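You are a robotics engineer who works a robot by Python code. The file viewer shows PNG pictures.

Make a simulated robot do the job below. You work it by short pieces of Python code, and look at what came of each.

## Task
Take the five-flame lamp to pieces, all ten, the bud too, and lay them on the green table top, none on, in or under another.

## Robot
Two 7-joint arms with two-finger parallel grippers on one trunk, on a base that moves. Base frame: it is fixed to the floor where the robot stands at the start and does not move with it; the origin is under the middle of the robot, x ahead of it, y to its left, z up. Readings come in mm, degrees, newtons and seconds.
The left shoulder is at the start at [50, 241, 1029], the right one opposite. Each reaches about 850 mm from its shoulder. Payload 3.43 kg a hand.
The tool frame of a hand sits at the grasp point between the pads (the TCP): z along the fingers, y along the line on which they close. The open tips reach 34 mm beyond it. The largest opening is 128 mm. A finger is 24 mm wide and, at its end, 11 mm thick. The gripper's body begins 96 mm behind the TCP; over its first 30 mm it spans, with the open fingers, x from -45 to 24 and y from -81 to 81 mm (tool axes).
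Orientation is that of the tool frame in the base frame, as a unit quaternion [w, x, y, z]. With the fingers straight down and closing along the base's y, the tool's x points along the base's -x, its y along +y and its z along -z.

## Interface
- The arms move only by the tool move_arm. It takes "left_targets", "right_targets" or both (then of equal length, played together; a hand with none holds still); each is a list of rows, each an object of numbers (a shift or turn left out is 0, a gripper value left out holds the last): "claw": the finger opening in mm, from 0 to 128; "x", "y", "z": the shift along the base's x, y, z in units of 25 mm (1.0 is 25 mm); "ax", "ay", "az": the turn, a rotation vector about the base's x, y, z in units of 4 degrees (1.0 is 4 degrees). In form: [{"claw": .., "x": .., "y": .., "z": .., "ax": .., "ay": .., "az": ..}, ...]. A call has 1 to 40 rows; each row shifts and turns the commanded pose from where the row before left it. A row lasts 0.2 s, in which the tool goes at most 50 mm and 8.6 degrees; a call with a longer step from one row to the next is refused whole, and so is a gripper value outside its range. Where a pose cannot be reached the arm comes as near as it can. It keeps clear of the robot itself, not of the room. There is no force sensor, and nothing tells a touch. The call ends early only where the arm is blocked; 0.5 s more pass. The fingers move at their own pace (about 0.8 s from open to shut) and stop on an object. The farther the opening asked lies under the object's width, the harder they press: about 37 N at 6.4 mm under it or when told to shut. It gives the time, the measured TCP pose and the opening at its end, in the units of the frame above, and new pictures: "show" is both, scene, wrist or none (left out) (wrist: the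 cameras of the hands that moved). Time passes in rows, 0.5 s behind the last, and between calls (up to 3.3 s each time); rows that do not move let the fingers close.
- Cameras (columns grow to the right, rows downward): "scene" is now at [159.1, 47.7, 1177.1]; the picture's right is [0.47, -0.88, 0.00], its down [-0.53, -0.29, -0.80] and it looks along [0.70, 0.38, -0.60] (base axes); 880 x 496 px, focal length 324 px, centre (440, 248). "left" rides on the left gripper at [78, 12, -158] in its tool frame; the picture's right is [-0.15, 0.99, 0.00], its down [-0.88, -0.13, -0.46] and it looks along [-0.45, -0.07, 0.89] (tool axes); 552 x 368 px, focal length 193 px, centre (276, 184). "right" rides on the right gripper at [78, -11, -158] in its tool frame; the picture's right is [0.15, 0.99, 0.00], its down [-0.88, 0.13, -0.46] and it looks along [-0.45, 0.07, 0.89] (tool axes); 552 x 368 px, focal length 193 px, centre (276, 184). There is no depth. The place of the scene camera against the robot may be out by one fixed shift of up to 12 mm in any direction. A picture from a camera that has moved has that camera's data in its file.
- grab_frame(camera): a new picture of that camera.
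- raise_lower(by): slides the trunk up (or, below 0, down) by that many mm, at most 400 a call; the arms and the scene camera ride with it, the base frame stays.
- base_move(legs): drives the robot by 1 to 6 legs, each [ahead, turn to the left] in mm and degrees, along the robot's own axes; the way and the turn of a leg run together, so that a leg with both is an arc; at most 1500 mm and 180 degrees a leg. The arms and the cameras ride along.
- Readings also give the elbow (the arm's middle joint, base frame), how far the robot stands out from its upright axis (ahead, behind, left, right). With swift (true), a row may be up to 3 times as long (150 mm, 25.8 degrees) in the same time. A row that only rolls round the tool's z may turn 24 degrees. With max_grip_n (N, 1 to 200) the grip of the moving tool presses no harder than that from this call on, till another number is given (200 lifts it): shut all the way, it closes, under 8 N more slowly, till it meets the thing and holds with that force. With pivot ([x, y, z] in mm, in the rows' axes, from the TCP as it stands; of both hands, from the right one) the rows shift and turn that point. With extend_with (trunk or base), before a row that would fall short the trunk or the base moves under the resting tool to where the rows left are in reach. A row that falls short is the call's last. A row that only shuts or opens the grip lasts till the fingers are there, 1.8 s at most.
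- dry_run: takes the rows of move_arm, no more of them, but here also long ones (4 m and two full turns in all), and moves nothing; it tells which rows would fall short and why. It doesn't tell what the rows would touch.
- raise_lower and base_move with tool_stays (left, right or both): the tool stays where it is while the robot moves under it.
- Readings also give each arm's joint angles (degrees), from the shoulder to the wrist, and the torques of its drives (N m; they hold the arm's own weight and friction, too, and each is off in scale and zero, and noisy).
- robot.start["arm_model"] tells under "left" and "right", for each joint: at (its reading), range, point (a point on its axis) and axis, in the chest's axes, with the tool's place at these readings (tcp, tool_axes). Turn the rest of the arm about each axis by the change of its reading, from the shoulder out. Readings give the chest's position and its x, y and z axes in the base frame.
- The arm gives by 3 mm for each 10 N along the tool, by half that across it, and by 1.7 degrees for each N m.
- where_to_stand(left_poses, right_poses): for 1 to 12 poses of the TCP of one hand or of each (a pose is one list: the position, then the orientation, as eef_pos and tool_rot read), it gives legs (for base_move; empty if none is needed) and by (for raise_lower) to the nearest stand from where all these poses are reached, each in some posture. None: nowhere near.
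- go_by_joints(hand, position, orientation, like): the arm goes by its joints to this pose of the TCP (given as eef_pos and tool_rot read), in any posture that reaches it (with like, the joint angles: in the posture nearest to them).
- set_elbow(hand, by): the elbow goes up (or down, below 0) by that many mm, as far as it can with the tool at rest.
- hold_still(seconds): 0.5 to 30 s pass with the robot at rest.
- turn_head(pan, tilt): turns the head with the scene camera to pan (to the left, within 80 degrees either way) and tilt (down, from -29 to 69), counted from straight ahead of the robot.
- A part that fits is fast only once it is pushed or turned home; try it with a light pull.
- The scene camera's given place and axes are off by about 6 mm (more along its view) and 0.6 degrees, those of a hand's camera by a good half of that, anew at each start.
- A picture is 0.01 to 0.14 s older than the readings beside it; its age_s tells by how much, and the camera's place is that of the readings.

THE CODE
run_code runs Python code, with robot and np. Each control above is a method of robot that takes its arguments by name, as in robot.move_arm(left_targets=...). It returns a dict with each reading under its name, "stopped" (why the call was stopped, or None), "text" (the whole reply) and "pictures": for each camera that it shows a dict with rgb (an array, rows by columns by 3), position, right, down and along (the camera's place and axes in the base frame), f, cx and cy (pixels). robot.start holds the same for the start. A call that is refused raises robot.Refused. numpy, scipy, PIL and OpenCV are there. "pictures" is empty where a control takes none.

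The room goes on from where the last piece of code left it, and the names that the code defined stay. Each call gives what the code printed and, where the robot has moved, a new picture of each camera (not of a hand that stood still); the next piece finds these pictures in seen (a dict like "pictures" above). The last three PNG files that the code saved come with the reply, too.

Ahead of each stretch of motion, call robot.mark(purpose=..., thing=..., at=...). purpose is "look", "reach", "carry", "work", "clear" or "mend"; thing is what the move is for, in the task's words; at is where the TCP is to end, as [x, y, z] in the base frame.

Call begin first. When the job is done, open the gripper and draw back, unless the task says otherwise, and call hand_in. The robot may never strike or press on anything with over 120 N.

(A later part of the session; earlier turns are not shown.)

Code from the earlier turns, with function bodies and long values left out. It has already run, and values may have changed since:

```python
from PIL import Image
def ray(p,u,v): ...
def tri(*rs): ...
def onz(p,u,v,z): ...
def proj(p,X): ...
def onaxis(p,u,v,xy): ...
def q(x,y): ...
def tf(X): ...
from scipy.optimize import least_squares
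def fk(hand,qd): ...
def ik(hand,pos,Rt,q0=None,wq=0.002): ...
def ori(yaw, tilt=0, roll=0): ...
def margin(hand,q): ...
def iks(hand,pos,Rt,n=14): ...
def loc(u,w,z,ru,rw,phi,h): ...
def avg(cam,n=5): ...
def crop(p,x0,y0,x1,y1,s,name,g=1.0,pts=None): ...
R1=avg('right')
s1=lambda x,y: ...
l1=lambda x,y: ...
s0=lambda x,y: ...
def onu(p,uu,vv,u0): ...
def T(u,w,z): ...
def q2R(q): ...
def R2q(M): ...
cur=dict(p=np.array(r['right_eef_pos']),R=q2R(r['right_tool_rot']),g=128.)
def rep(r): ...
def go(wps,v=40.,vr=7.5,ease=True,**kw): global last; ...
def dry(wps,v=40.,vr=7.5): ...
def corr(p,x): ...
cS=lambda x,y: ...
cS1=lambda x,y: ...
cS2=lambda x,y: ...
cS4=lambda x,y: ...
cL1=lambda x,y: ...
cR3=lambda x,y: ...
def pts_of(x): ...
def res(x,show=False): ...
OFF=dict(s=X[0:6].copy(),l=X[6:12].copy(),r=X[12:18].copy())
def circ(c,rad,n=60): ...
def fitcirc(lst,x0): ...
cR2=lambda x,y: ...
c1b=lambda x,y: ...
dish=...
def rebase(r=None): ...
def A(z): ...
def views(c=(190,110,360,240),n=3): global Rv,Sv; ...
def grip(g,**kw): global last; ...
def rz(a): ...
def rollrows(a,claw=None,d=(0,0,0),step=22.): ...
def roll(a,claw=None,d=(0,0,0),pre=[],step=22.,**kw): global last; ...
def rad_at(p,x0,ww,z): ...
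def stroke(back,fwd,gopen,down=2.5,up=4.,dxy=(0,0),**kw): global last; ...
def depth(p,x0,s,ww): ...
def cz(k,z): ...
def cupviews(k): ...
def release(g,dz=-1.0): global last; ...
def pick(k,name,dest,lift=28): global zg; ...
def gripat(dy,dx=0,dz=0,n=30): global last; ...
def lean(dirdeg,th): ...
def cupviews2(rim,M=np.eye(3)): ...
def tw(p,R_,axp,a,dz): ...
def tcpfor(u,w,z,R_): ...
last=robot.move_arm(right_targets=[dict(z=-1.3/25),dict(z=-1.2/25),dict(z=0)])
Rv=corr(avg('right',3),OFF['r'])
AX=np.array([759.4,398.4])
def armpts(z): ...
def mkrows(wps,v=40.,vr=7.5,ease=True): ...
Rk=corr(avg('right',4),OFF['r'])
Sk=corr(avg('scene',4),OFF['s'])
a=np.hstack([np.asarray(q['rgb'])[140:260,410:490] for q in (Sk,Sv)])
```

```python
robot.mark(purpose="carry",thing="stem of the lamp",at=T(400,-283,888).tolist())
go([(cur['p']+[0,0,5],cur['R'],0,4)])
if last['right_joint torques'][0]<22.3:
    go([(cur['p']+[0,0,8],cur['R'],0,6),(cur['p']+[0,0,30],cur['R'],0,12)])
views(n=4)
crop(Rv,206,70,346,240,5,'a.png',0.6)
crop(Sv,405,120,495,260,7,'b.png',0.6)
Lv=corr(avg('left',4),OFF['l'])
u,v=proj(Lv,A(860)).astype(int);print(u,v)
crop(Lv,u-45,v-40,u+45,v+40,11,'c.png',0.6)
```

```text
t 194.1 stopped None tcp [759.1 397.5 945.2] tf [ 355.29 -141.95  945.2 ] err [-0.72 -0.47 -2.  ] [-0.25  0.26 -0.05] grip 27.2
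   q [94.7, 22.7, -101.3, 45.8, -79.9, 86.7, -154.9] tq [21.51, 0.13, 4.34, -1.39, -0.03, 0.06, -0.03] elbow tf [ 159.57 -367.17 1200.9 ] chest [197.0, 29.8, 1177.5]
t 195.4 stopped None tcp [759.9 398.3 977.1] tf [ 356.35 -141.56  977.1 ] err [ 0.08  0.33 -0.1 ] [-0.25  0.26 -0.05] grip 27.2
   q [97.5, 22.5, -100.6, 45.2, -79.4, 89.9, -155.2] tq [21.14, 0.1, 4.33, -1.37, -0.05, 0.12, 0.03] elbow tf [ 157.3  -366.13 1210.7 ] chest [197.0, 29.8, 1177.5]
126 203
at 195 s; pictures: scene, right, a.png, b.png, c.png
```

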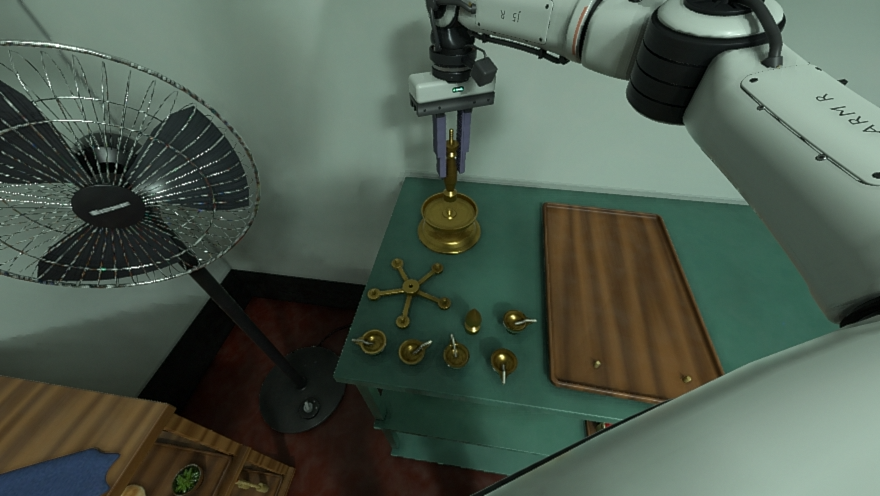

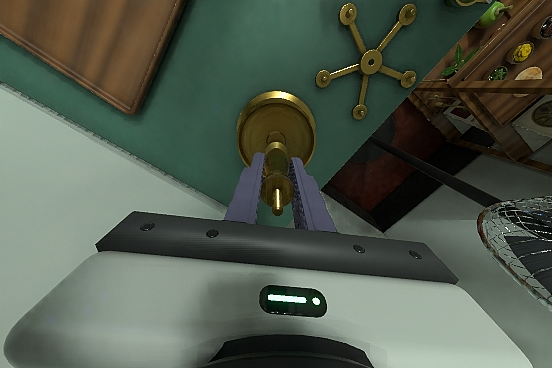

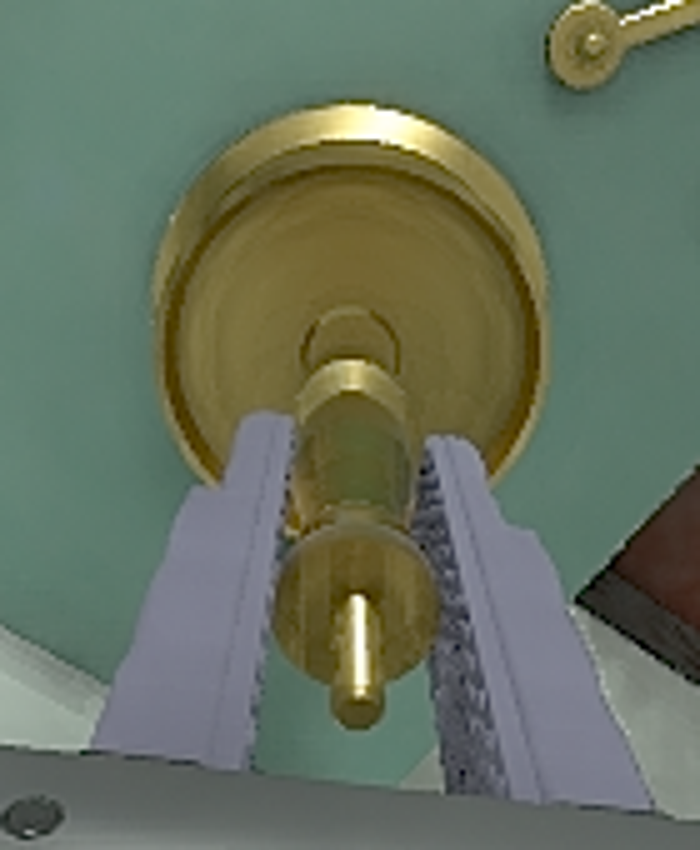

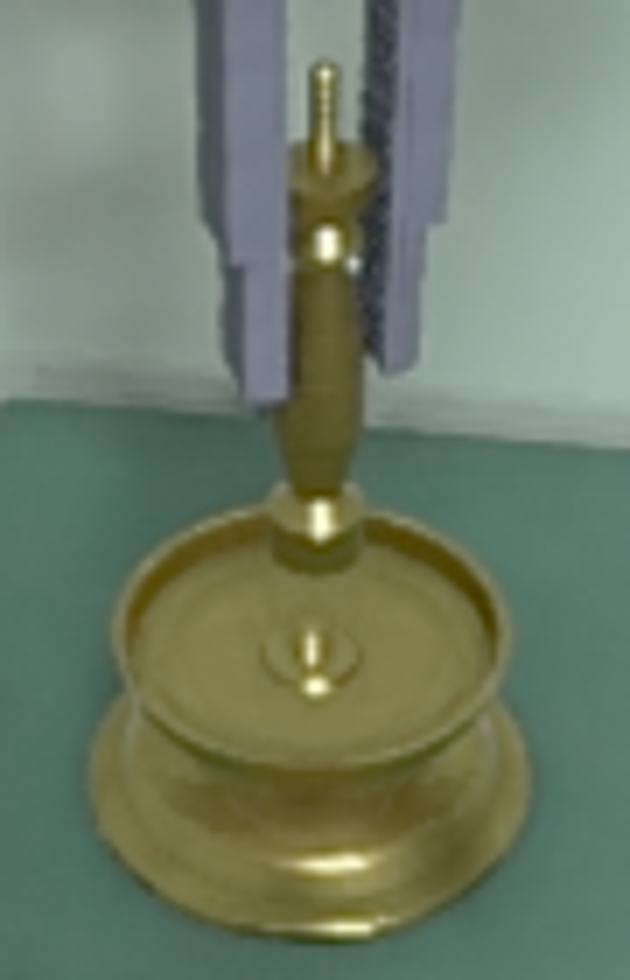

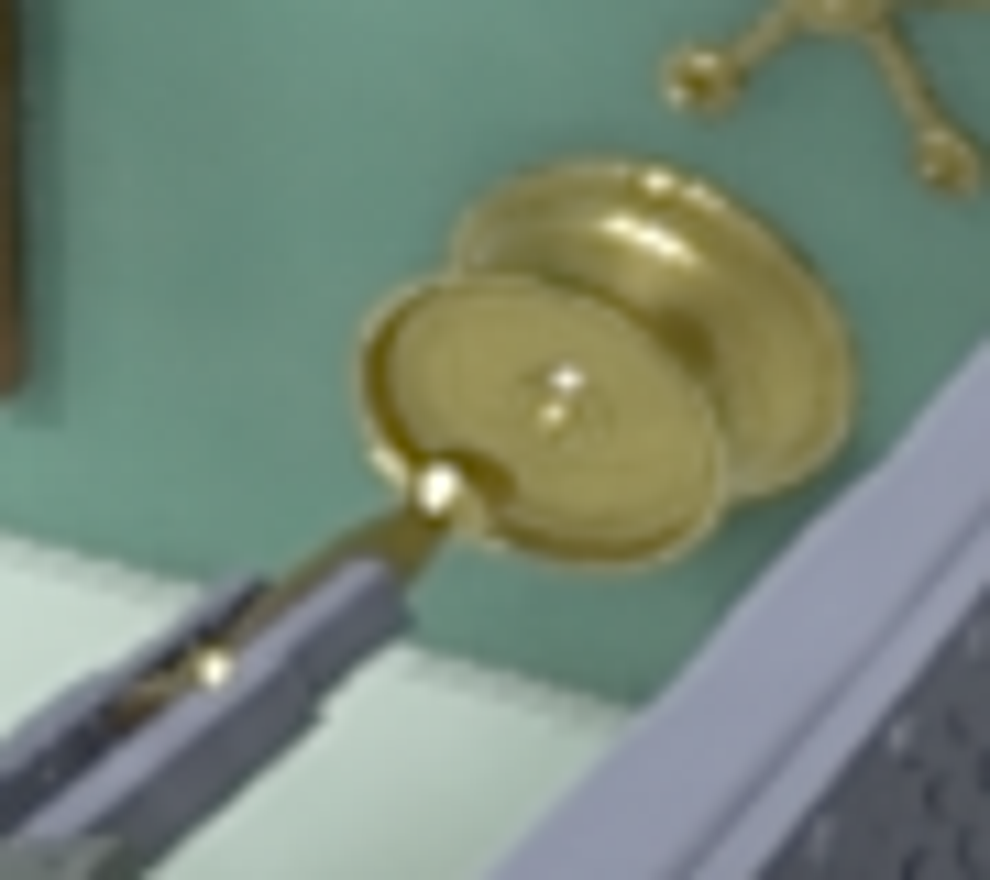

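```python
tcp=np.array(last['right_eef_pos'])
toc=(Sv['position']-tcp)[:2];toc/=np.linalg.norm(toc)
b=onaxis(Sv,405+316/7,120+572/7,tcp[:2]+13.2*toc)[0]
print('stem bottom',b-tcp-np.r_[13.2*toc,0],'top',onaxis(Sv,405+324/7,120+70/7,tcp[:2])[0]-tcp)
print('collar by two cams',tri(ray(Sv,405+318/7,120+512/7),ray(Rv,206+352/5,70+408/5))[0]-tcp,'stud by two',tri(ray(Sv,405+324/7,120+70/7),ray(Rv,206+357/5,70+709/5))[0]-tcp)
print('boss',onaxis(Sv,405+312/7,120+654/7,AX)[0],'foot stud',onaxis(Sv,405+311/7,120+628/7,AX)[0])
zs=777.6+(tcp[2]-b[2]);print(zs)
Sst=Sv
wp=[(T(385,-235,975),ori(30),0,28),(T(405,-283,940),ori(15),0,24),(T(405,-283,zs+10),ori(15),0,14)]
x=dry(wp)
if 'every row is in reach' in x['text']: go(wp)
views(n=3)
u,v=proj(Sv,last['right_eef_pos']).astype(int)
crop(Sv,u-45,v-50,u+45,v+70,8,'b.png',0.6,proj(Sv,circ([*last['right_eef_pos'][:2],777.6],13.5,24)))
crop(Rv,206,70,346,240,5,'a.png',0.6)
```

```text
stem bottom [   0.47   -0.8  -100.64] top [-0.1   0.16 48.84]
collar by two cams [  0.19  -0.39 -88.84] stud by two [ 0.43  0.19 48.42]
boss [759.75 397.81 832.51] foot stud [759.5  398.24 843.23]
878.2428261564353
11 every row is in reach
t 198.1 stopped None tcp [861.7 289.8 887.5] tf [ 403.5  -282.67  887.5 ] err [-1.5  -0.33 -0.74] [-0.16  0.33  0.06] grip 27.2
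   q [89.7, 39.1, -103.2, 49.2, -81.1, 79.9, -131.0] tq [19.7, 0.13, 4.56, -1.55, -0.02, 0.03, -0.07] elbow tf [ 163.46 -455.15 1174.5 ] chest [196.3, 29.6, 1180.2]
at 198 s; pictures: scene, right, b.png, a.png
```

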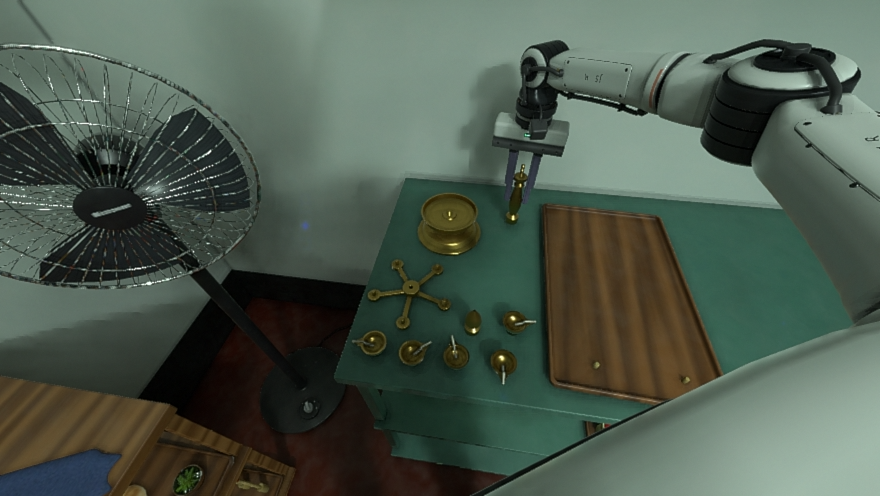

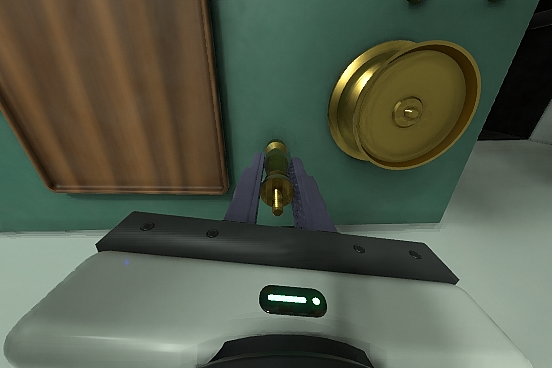

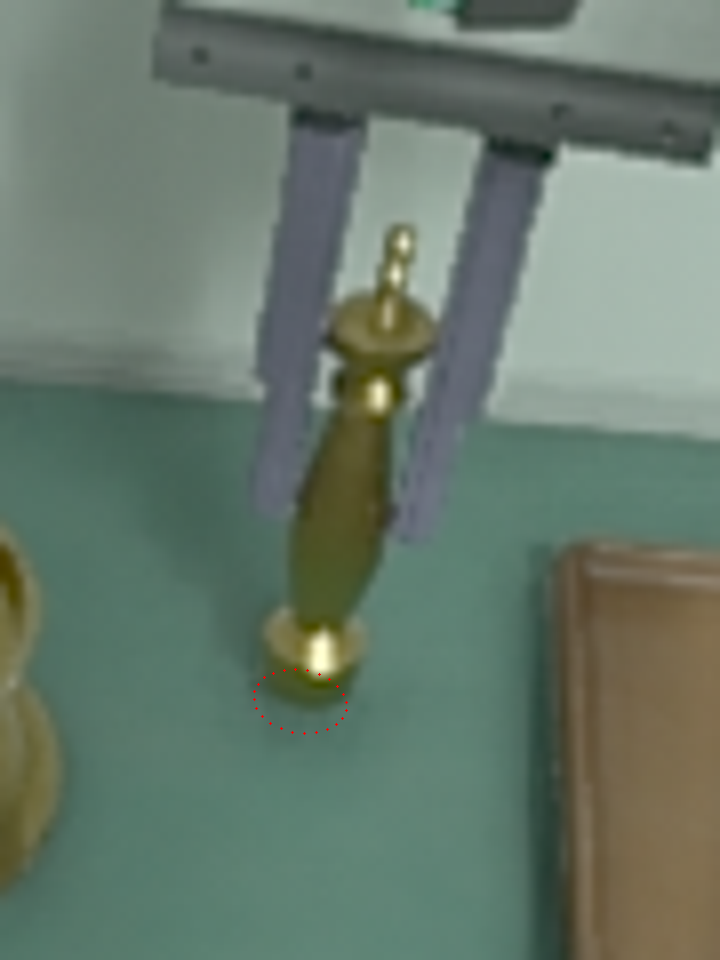

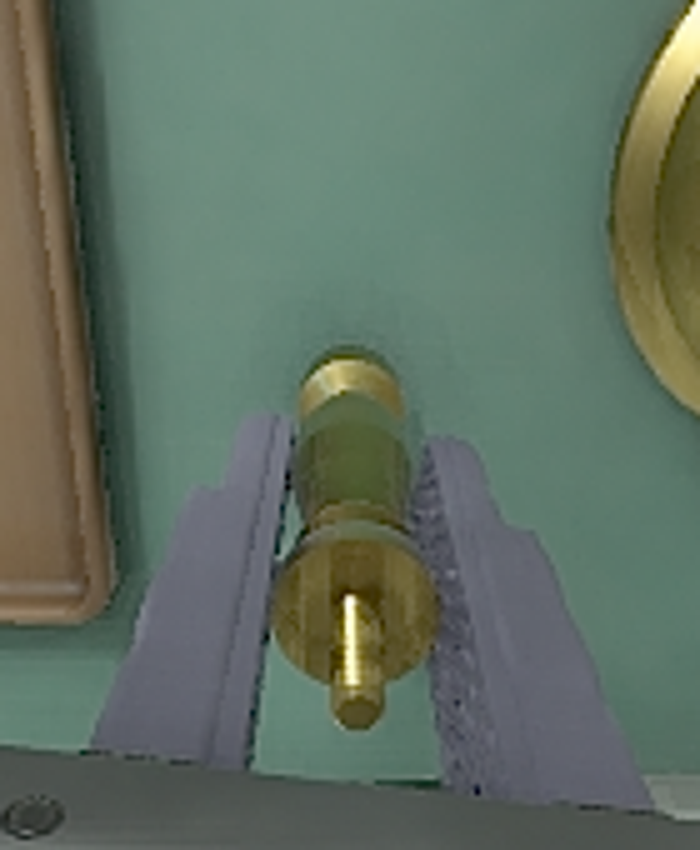

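```python
Rdish=Rv
go([(cur['p']+[0,0,-7],cur['R'],0,5),(cur['p']+[0,0,-10.5],cur['R'],0,2.5)])
crop(Rdish,320,30,490,180,7,'a.png',0.7)
```

```text
t 199.0 stopped None tcp [863.  289.7 878.7] tf [ 404.64 -283.3   878.7 ] err [-0.2  -0.43  0.96] [-0.04  0.34  0.06] grip 27.2
   q [88.6, 38.6, -103.1, 48.1, -81.1, 79.0, -131.5] tq [19.08, 0.33, 4.44, -1.27, -0.12, -0.02, 0.09] elbow tf [ 163.9  -452.05 1172.2 ] chest [196.2, 29.6, 1180.2]
at 199 s; pictures: scene, right, a.png
```

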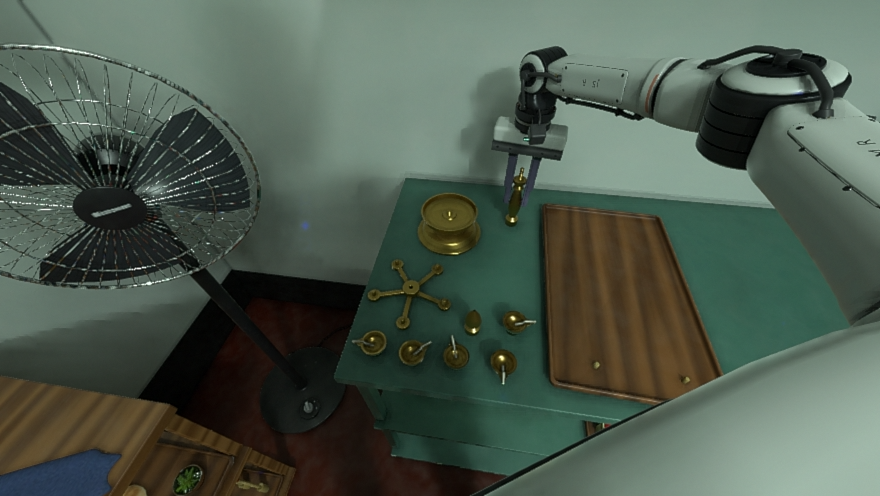

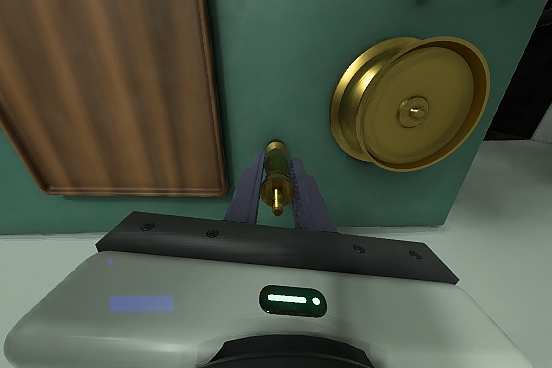

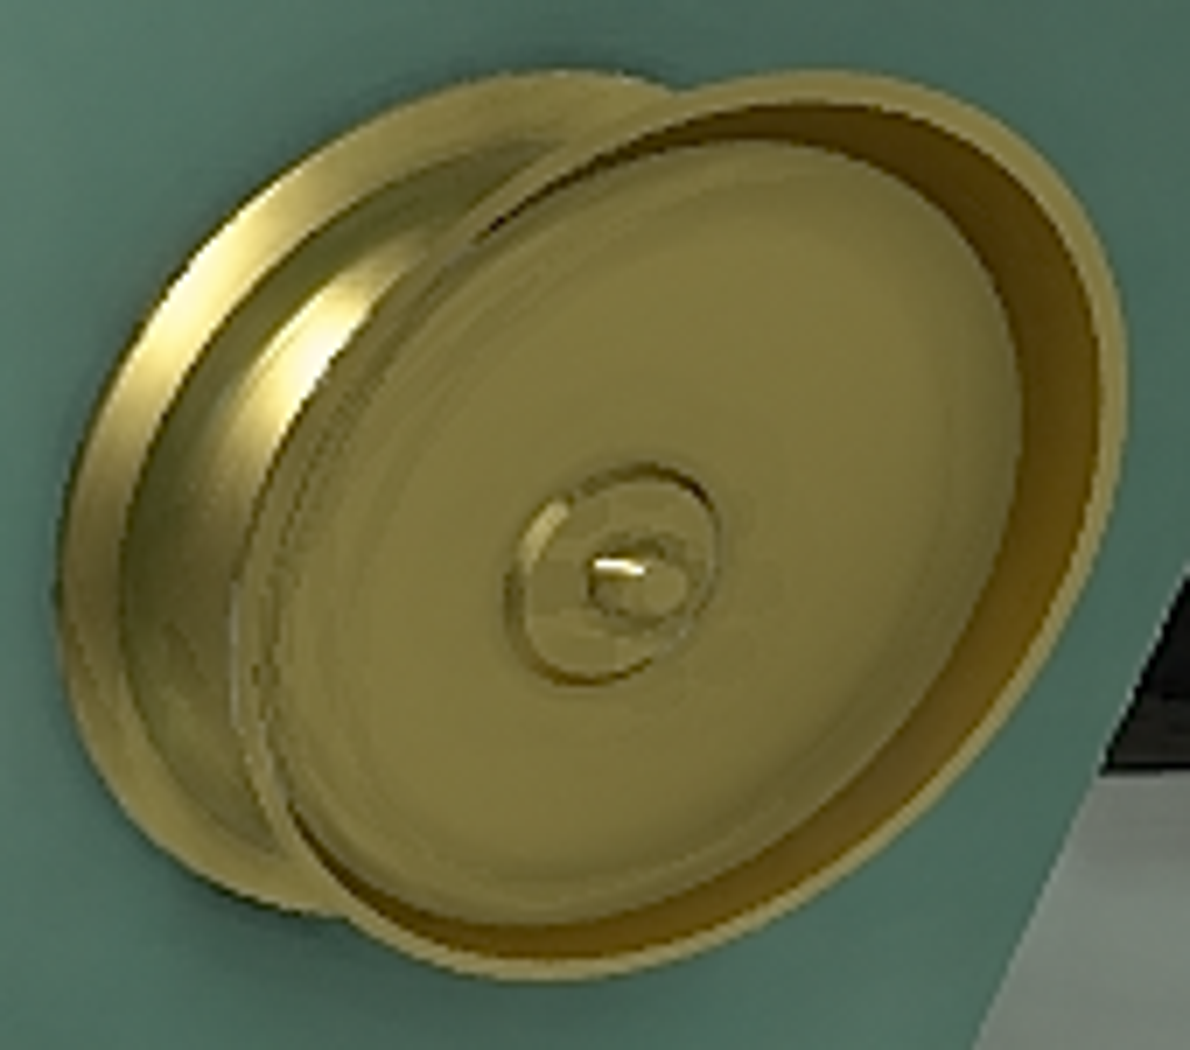

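```python
last=robot.move_arm(right_targets=[dict(z=-0.8/25),dict(z=-0.7/25)]);cur['p']=cur['p']+[0,0,-1.5];rep(last)
if last['right_joint torques'][0]<18.4:
    robot.mark(purpose="clear",thing="stem of the lamp",at=T(405,-283,980).tolist())
    grip(52)
cd=lambda x,y:(Rdish,320+x/7,30+y/7)
dpts=[cd(825,69),cd(1020,145),cd(1128,380),cd(1050,650),cd(880,870),cd(550,982),cd(350,917),cd(232,660),cd(300,415),cd(500,195),cd(680,92)]
ck=lambda x,y:(Rk,206+x/5,70+y/5)
kpts=[ck(121,370),ck(576,380),ck(350,165),ck(170,520),ck(535,520)]
print('rim',fitcirc(dpts+kpts+dish,[760,398,842,60]))
print('rim close only',fitcirc(dpts+kpts,[760,398,842,60]))
for z in (828,830,832):
    Q=np.array([onz(*c,z) for c in [cd(750,139),cd(1022,420),cd(900,710),cd(560,925),cd(950,230),cd(400,890)]])
    s=least_squares(lambda c:np.linalg.norm(Q[:,:2]-c[:2],axis=1)-c[2],[*AX,55]);print(z,s.x,s.fun)
```

```text
t 199.5 stopped None tcp [863.  289.7 878.6] tf [ 404.64 -283.3   878.6 ] err [-0.2  -0.43  2.36] [-0.04  0.34 -0.05] grip 27.2
   q [88.5, 38.5, -103.1, 47.9, -81.1, 79.0, -131.6] tq [17.62, 0.59, 3.92, -1.01, -0.12, -0.25, 0.11] elbow tf [ 162.85 -450.02 1171.7 ] chest [195.8, 29.5, 1180.3]
t 200.5 stopped None tcp [861.9 290.3 876.8] tf [ 403.89 -282.3   876.8 ] err [-1.3   0.17  0.56] [-0.16  0.33 -0.05] grip 52.2
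   q [88.4, 38.7, -103.2, 48.4, -81.2, 78.8, -131.3] tq [17.04, 1.12, 3.9, -1.07, 0.01, 0.0, -0.02] elbow tf [ 163.89 -453.03 1165.  ] chest [195.8, 29.5, 1180.2]
rim (array([759.8 , 398.54, 842.28,  60.82]), array([ 0.52, -0.87, -1.2 , -1.63,  0.8 , -0.33,  0.03,  1.84,  2.14,
        0.8 ,  1.02,  0.11, -0.99, -3.22,  1.34,  1.85, -0.07,  0.18,
       -1.99,  0.37,  0.23,  0.16, -0.32, -0.93,  0.56, -0.22,  0.22,
        0.71,  0.32, -1.68, -1.06, -0.72,  0.35]))
rim close only (array([758.28, 401.14, 836.3 ,  62.49]), array([-0.26, -1.12, -0.75, -0.68,  1.95,  0.55,  0.28,  1.07,  0.93,
       -0.44, -0.01, -0.8 , -0.25, -2.63,  0.13,  1.99]))
828 [758.84 399.39  55.51] [ 0.26  0.66 -0.9   1.22 -0.44 -0.8 ]
830 [759.15 398.09  55.  ] [ 0.26  0.66 -0.89  1.21 -0.44 -0.8 ]
832 [759.46 396.78  54.49] [ 0.25  0.65 -0.88  1.2  -0.43 -0.79]
at 201 s; pictures: scene, right
```

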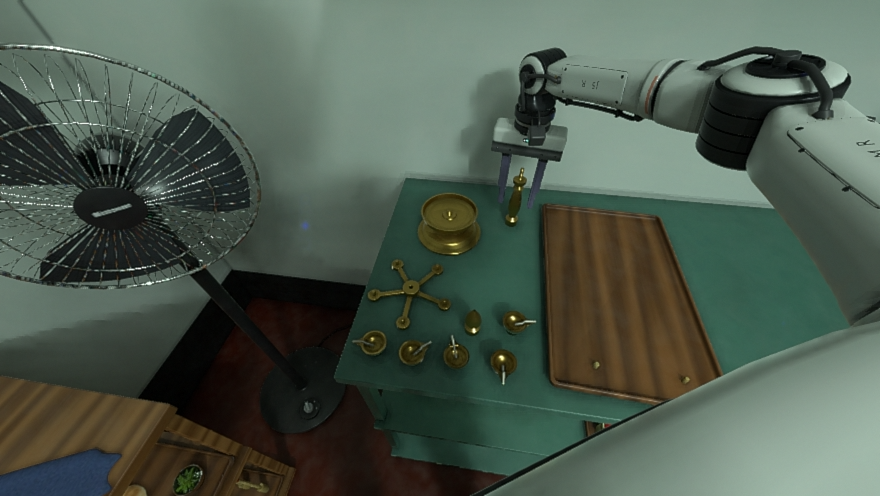

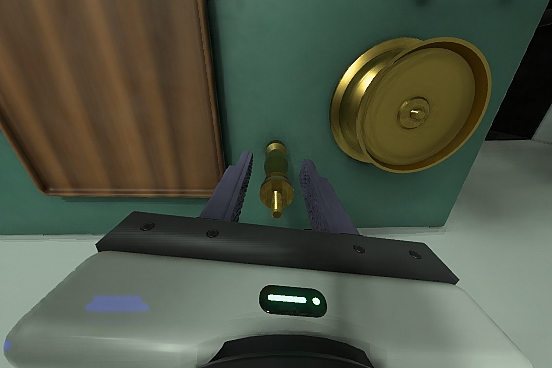

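```python
cur['p']=np.array(last['right_eef_pos'])
AX=np.array([759.6,398.3])
wp=[(cur['p']+[0,0,45],ori(15),60,24),(cur['p']+[0,0,102],ori(12),70,30),(T(378,-210,985),ori(-4),110),(A(935),ori(-20),128),(A(884),ori(-20),128,22)]
robot.mark(purpose="reach",thing="dish of the lamp",at=A(865).tolist())
go(wp,vr=8)
views(n=4)
tcp=np.array(last['right_eef_pos']);Rt_=q2R(last['right_tool_rot'])
dp=np.vstack([circ([*tcp[:2],842.3],61,72),circ([*tcp[:2],843.2],4,10)])
crop(Rv,186,85,366,235,6,'a.png',0.7,proj(Rv,dp))
crop(Sv,400,140,550,260,7,'b.png',0.6,proj(Sv,dp))
```

```text
t 203.6 stopped None tcp [760.7 400.  884.1] tf [ 357.79 -140.35  884.1 ] err [1.1 1.7 0.1] [ 0.27  0.19 -0.15] grip 125.7
   q [90.1, 21.9, -105.4, 44.6, -78.7, 79.1, -83.5] tq [18.22, 0.14, 3.8, -1.39, -0.01, -0.03, -0.08] elbow tf [ 159.34 -360.02 1172.5 ] chest [197.4, 29.2, 1176.2]
at 204 s; pictures: scene, right, a.png, b.png
```

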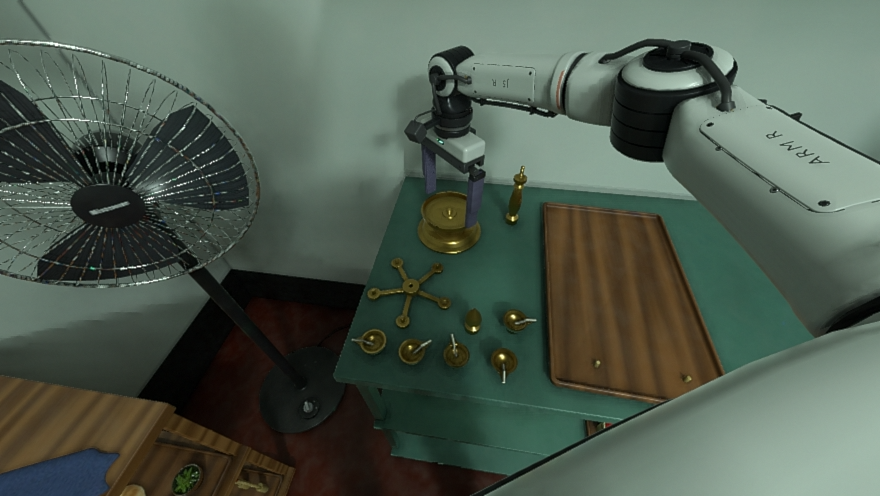

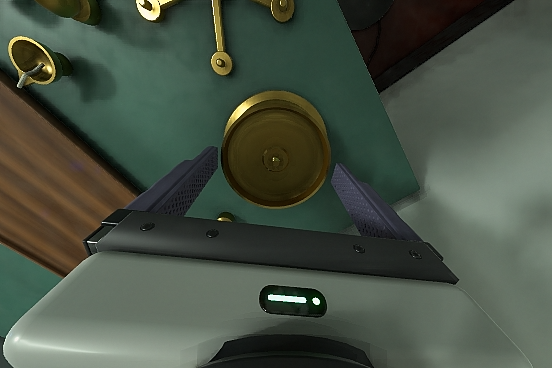

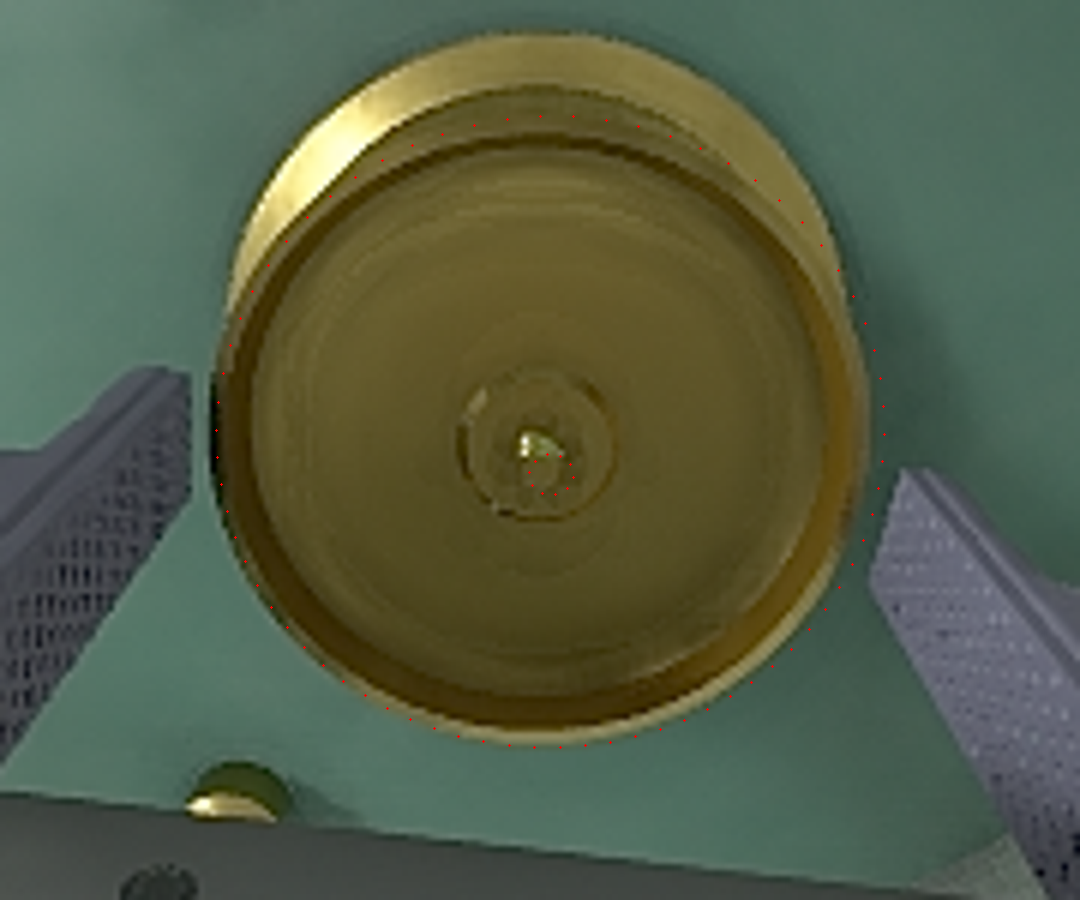

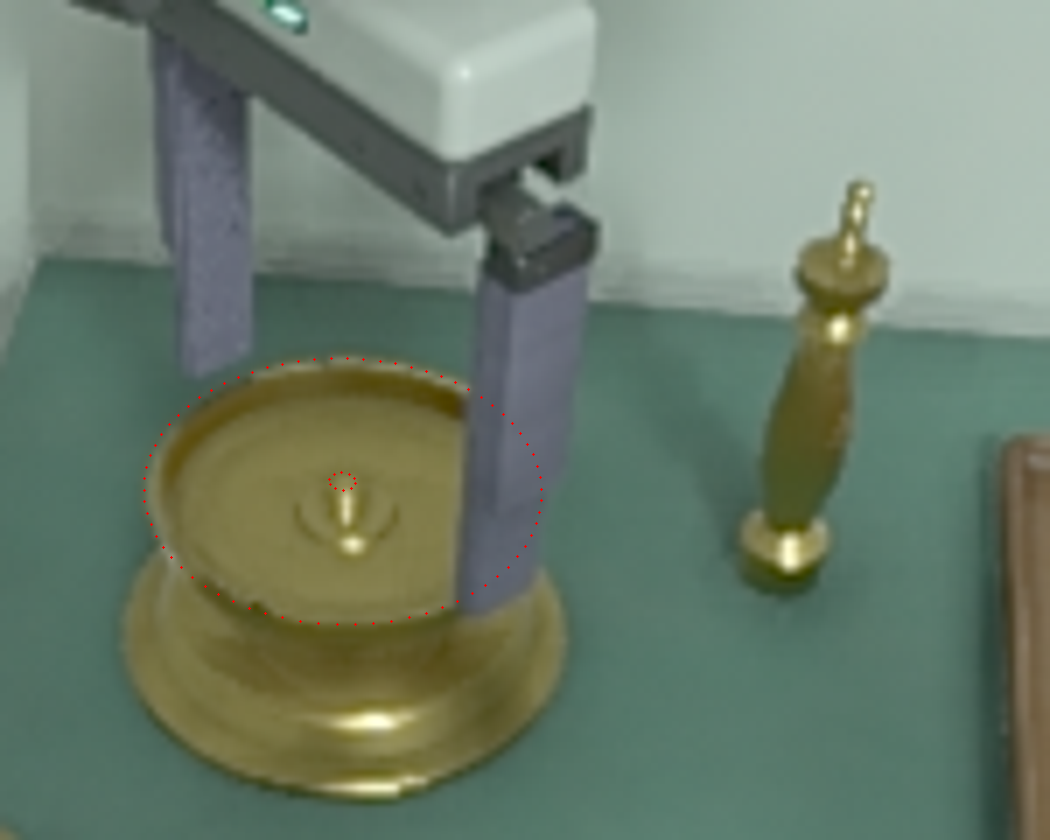

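```python
cv=lambda x,y:(Rv,186+x/6,85+y/6)
def intool(Q): return (np.asarray(Q)-tcp)@Rt_
print('fingers',intool([onz(*cv(x,y),tcp[2]-34) for x,y in [(191,376),(191,497),(905,470),(870,580)]]))
Q=intool([onz(*cv(x,y),842.3) for x,y in [(209,420),(222,335),(240,560),(330,668),(540,745),(720,697),(830,570),(869,420),(853,320)]])
s=least_squares(lambda c:np.linalg.norm(Q[:,:2]-c[:2],axis=1)-c[2],[0,0,60]);print(s.x,s.fun)
```

```text
fingers [[ 11.73 -63.8   33.85]
 [-10.58 -63.66  33.75]
 [ 12.14  61.34  34.26]
 [ -9.9   61.11  34.15]]
[ 0.11 -2.12 60.39] [ 0.05  0.47 -0.26 -0.81  0.51  1.01 -0.99 -0.35  0.38]
at 204 s; pictures: none, as the robot has not moved
```

```python
a=np.vstack([np.asarray(q['rgb'],float)[135:195,195:355] for q in (R1,Rv)])
Image.fromarray((255*(a/255)**0.6).astype(np.uint8)).resize((160*8,120*8),Image.BICUBIC).save('a.png')
```

```text
at 204 s; pictures: a.png
```

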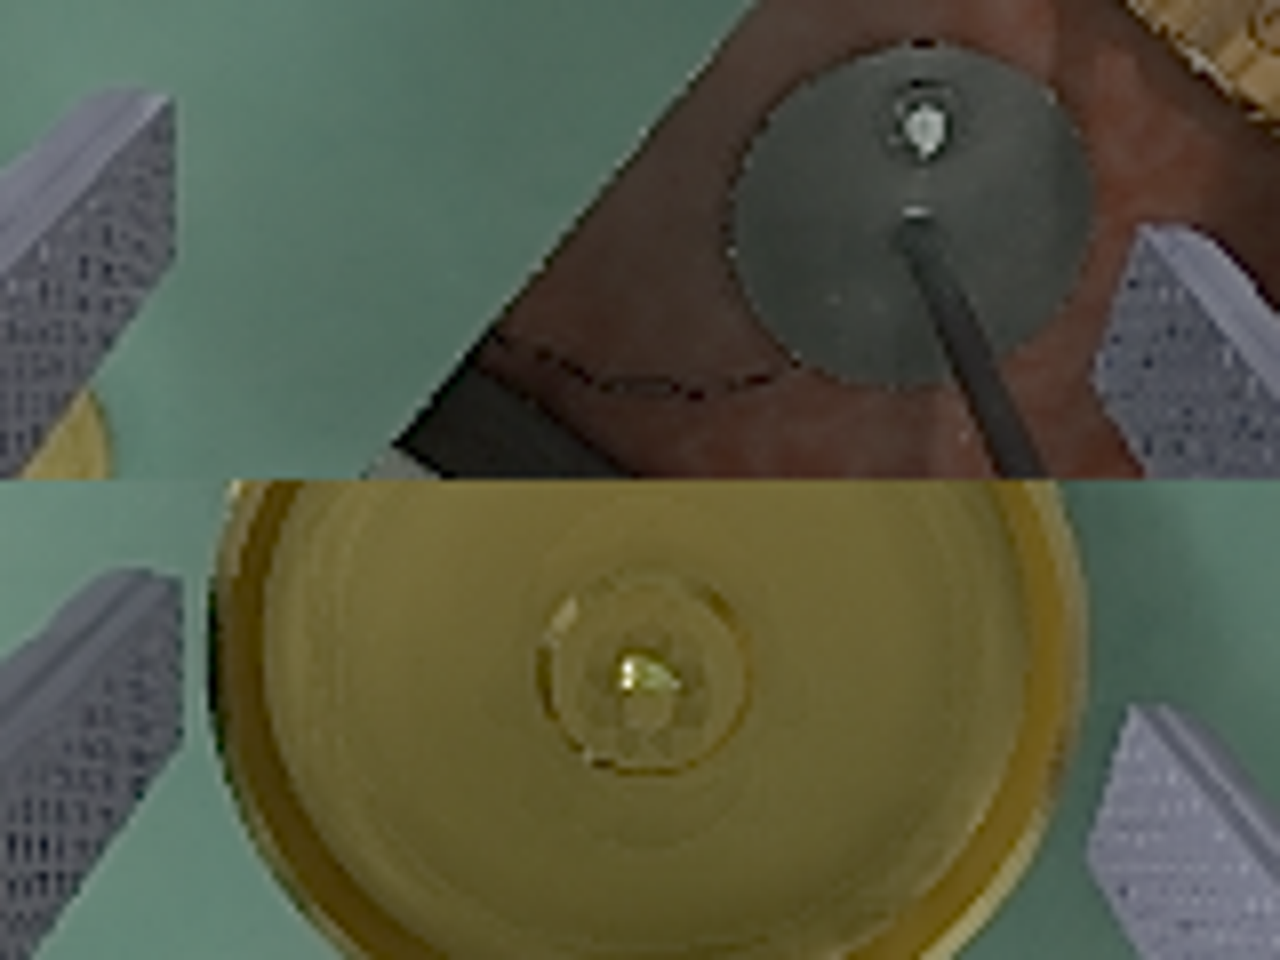

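```python
d=cur['R']@np.array([0,-0.9,0])
last=robot.move_arm(right_targets=[dict(x=d[0]/25,y=d[1]/25,z=-1/25,claw=121.),dict(claw=128.),dict(z=-4/25),dict(z=-4/25),dict(z=-3/25)]);cur['p']=cur['p']+d+[0,0,-12];rep(last)
if last['right_eef_pos'][2]-cur['p'][2]<2.2 and last['right_joint torques'][0]>16.8:
    go([(cur['p']+[0,0,-7.5],cur['R'],128,4)])
views(n=3)
crop(Rv,186,85,366,235,6,'a.png',0.7)
crop(Sv,400,160,500,260,9,'b.png',0.6)
```

```text
t 204.8 stopped None tcp [759.8 397.  872.2] tf [ 355.72 -142.7   872.2 ] err [ 0.51 -0.45  0.2 ] [ 0.25  0.07 -0.15] grip 127.9
   q [89.1, 22.2, -105.6, 45.3, -79.1, 77.9, -83.2] tq [18.54, 0.6, 3.78, -1.48, -0.09, -0.1, 0.0] elbow tf [ 157.45 -363.89 1164.8 ] chest [197.4, 29.3, 1176.2]
t 205.6 stopped None tcp [758.5 396.8 863.4] tf [ 354.45 -142.34  863.4 ] err [-0.79 -0.65 -1.1 ] [ 0.27  0.19 -0.15] grip 127.9
   q [88.2, 21.8, -105.6, 44.5, -79.3, 77.2, -83.5] tq [18.49, 0.38, 3.49, -1.26, -0.12, -0.07, -0.04] elbow tf [ 156.69 -359.79 1160.8 ] chest [197.4, 29.3, 1176.2]
at 206 s; pictures: scene, right, a.png, b.png
```

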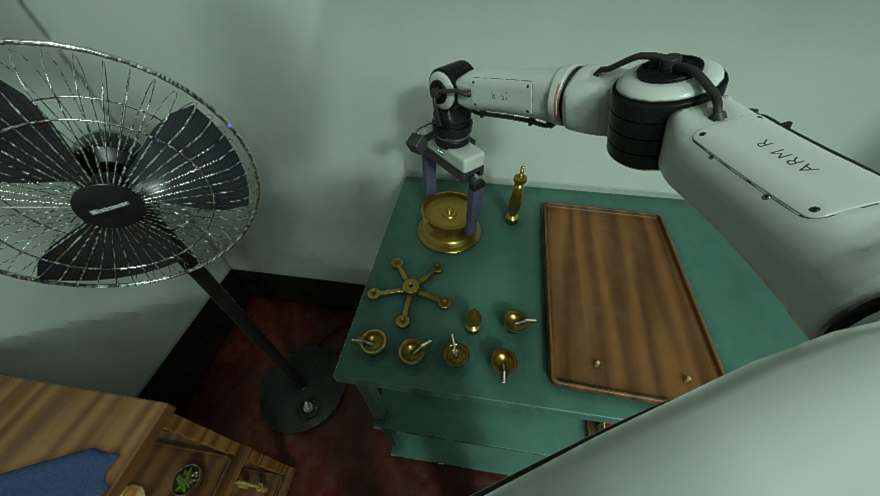

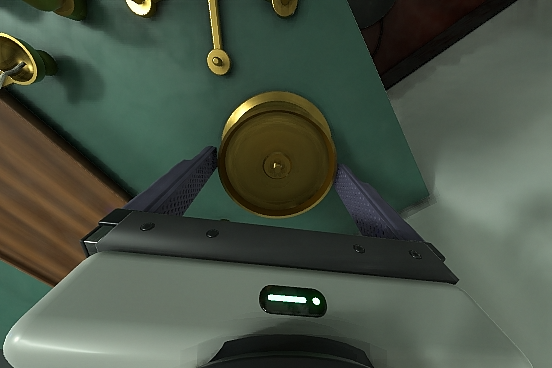

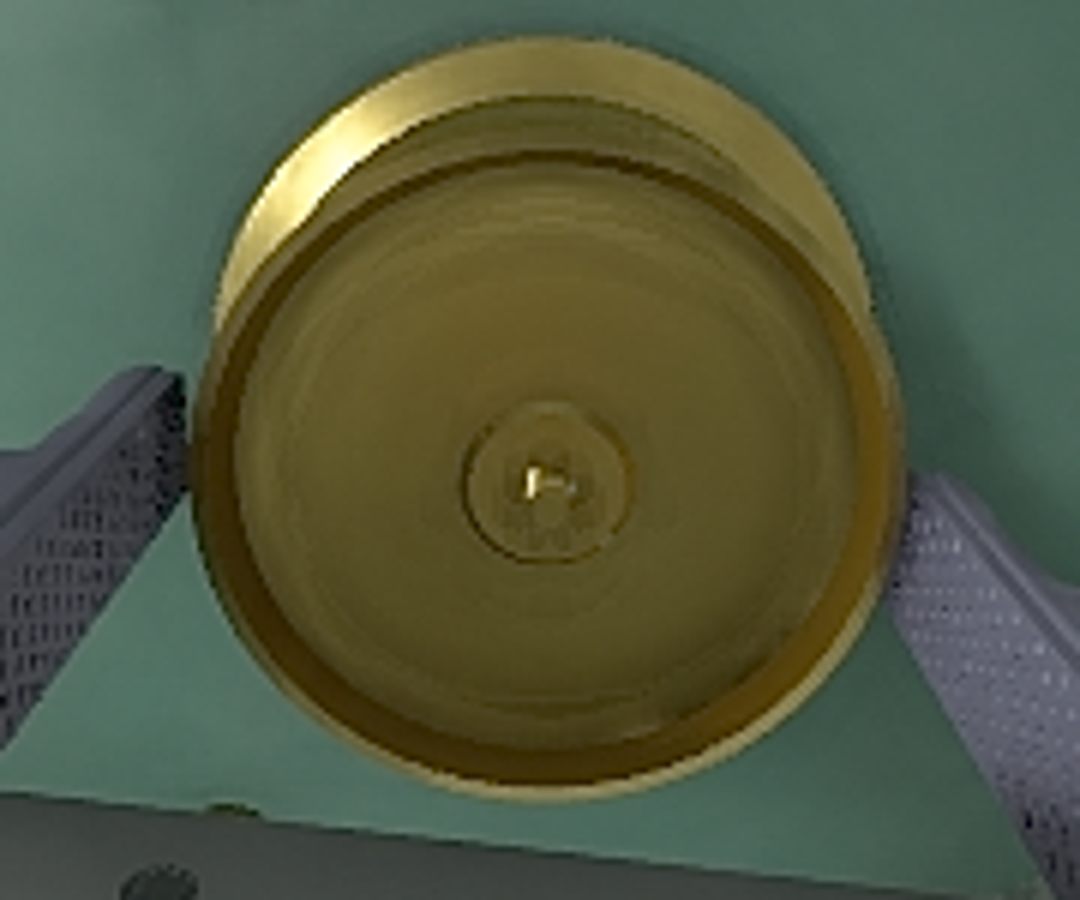

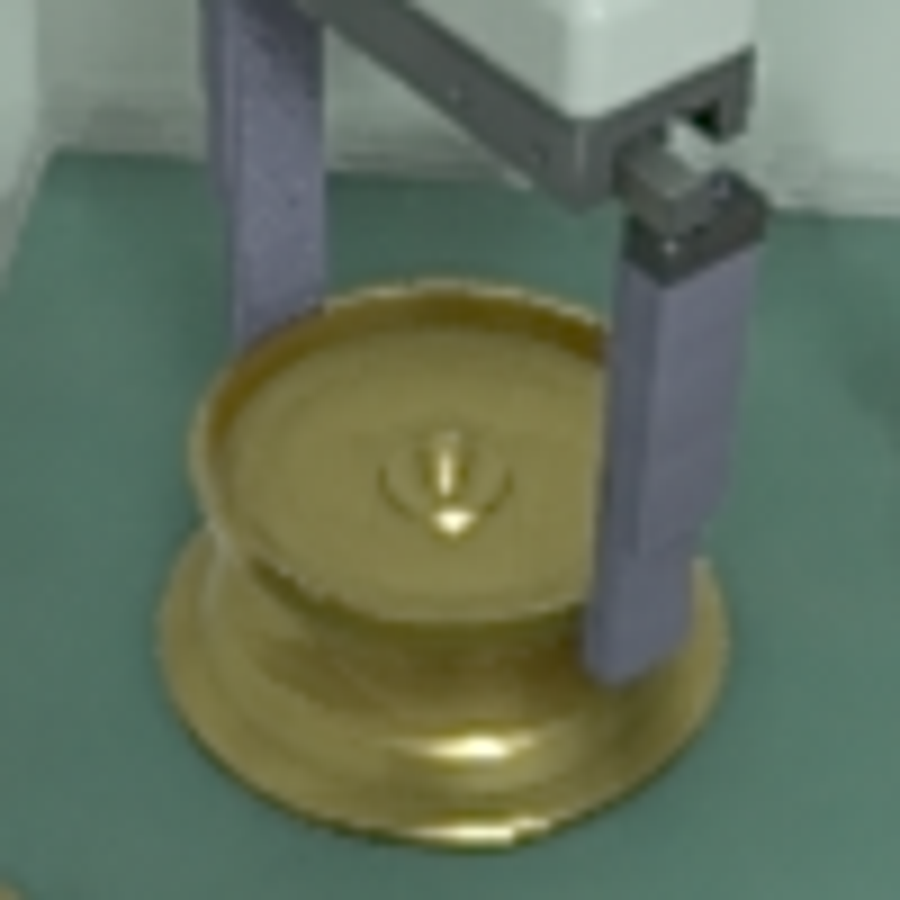

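```python
robot.mark(purpose="carry",thing="dish of the lamp",at=T(232,-256,816).tolist())
gripat(0.2,dz=1.8,n=35);zg=last['right_eef_pos'][2]
Rk=corr(avg('right',2),OFF['r'])
go([(cur['p']+[0,0,7],cur['R'],0,4)])
if last['right_joint torques'][0]<23 and last['right_grip_width']>116:
    go([(cur['p']+[0,0,12],cur['R'],0,5),(cur['p']+[0,0,30],cur['R'],0,10)])
views(n=4)
crop(Rv,186,85,366,235,6,'a.png',0.7)
crop(Sv,400,160,500,260,9,'b.png',0.6)
Lv=corr(avg('left',4),OFF['l'])
u,v=proj(Lv,A(840)).astype(int)
crop(Lv,u-45,v-40,u+45,v+40,11,'c.png',0.6)
```

```text
t 206.8 stopped None tcp [759.8 396.9 865.7] tf [ 355.67 -142.79  865.7 ] err [ 0.44 -0.74 -0.6 ] [ 0.25  0.07 -0.15] grip 117.9
   q [88.4, 21.7, -105.5, 44.3, -79.2, 77.5, -83.6] tq [18.67, 0.62, 3.66, -1.06, -0.01, 0.0, -0.03] elbow tf [ 156.69 -359.79 1160.8 ] chest [197.4, 29.3, 1176.2]
t 207.9 stopped None tcp [760.2 397.5 872.3] tf [ 356.29 -142.41  872.3 ] err [ 0.84 -0.14 -1.  ] [ 0.27  0.19 -0.15] grip 117.9
   q [89.0, 22.1, -105.4, 45.0, -79.2, 78.0, -83.3] tq [20.61, 0.99, 4.27, -0.79, -0.02, 0.09, 0.09] elbow tf [ 160.47 -364.73 1164.7 ] chest [197.6, 29.4, 1176.2]
t 209.5 stopped None tcp [760.3 395.1 902.2] tf [ 355.38 -144.63  902.2 ] err [ 0.94 -2.54 -1.1 ] [ 0.27  0.19 -0.15] grip 117.9
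   q [92.8, 22.9, -106.9, 47.0, -77.0, 80.1, -82.7] tq [19.15, -0.19, 4.22, -1.57, -0.03, 0.04, 0.05] elbow tf [ 163.18 -367.95 1184.4 ] chest [197.6, 29.4, 1176.1]
at 210 s; pictures: scene, right, a.png, b.png, c.png
```

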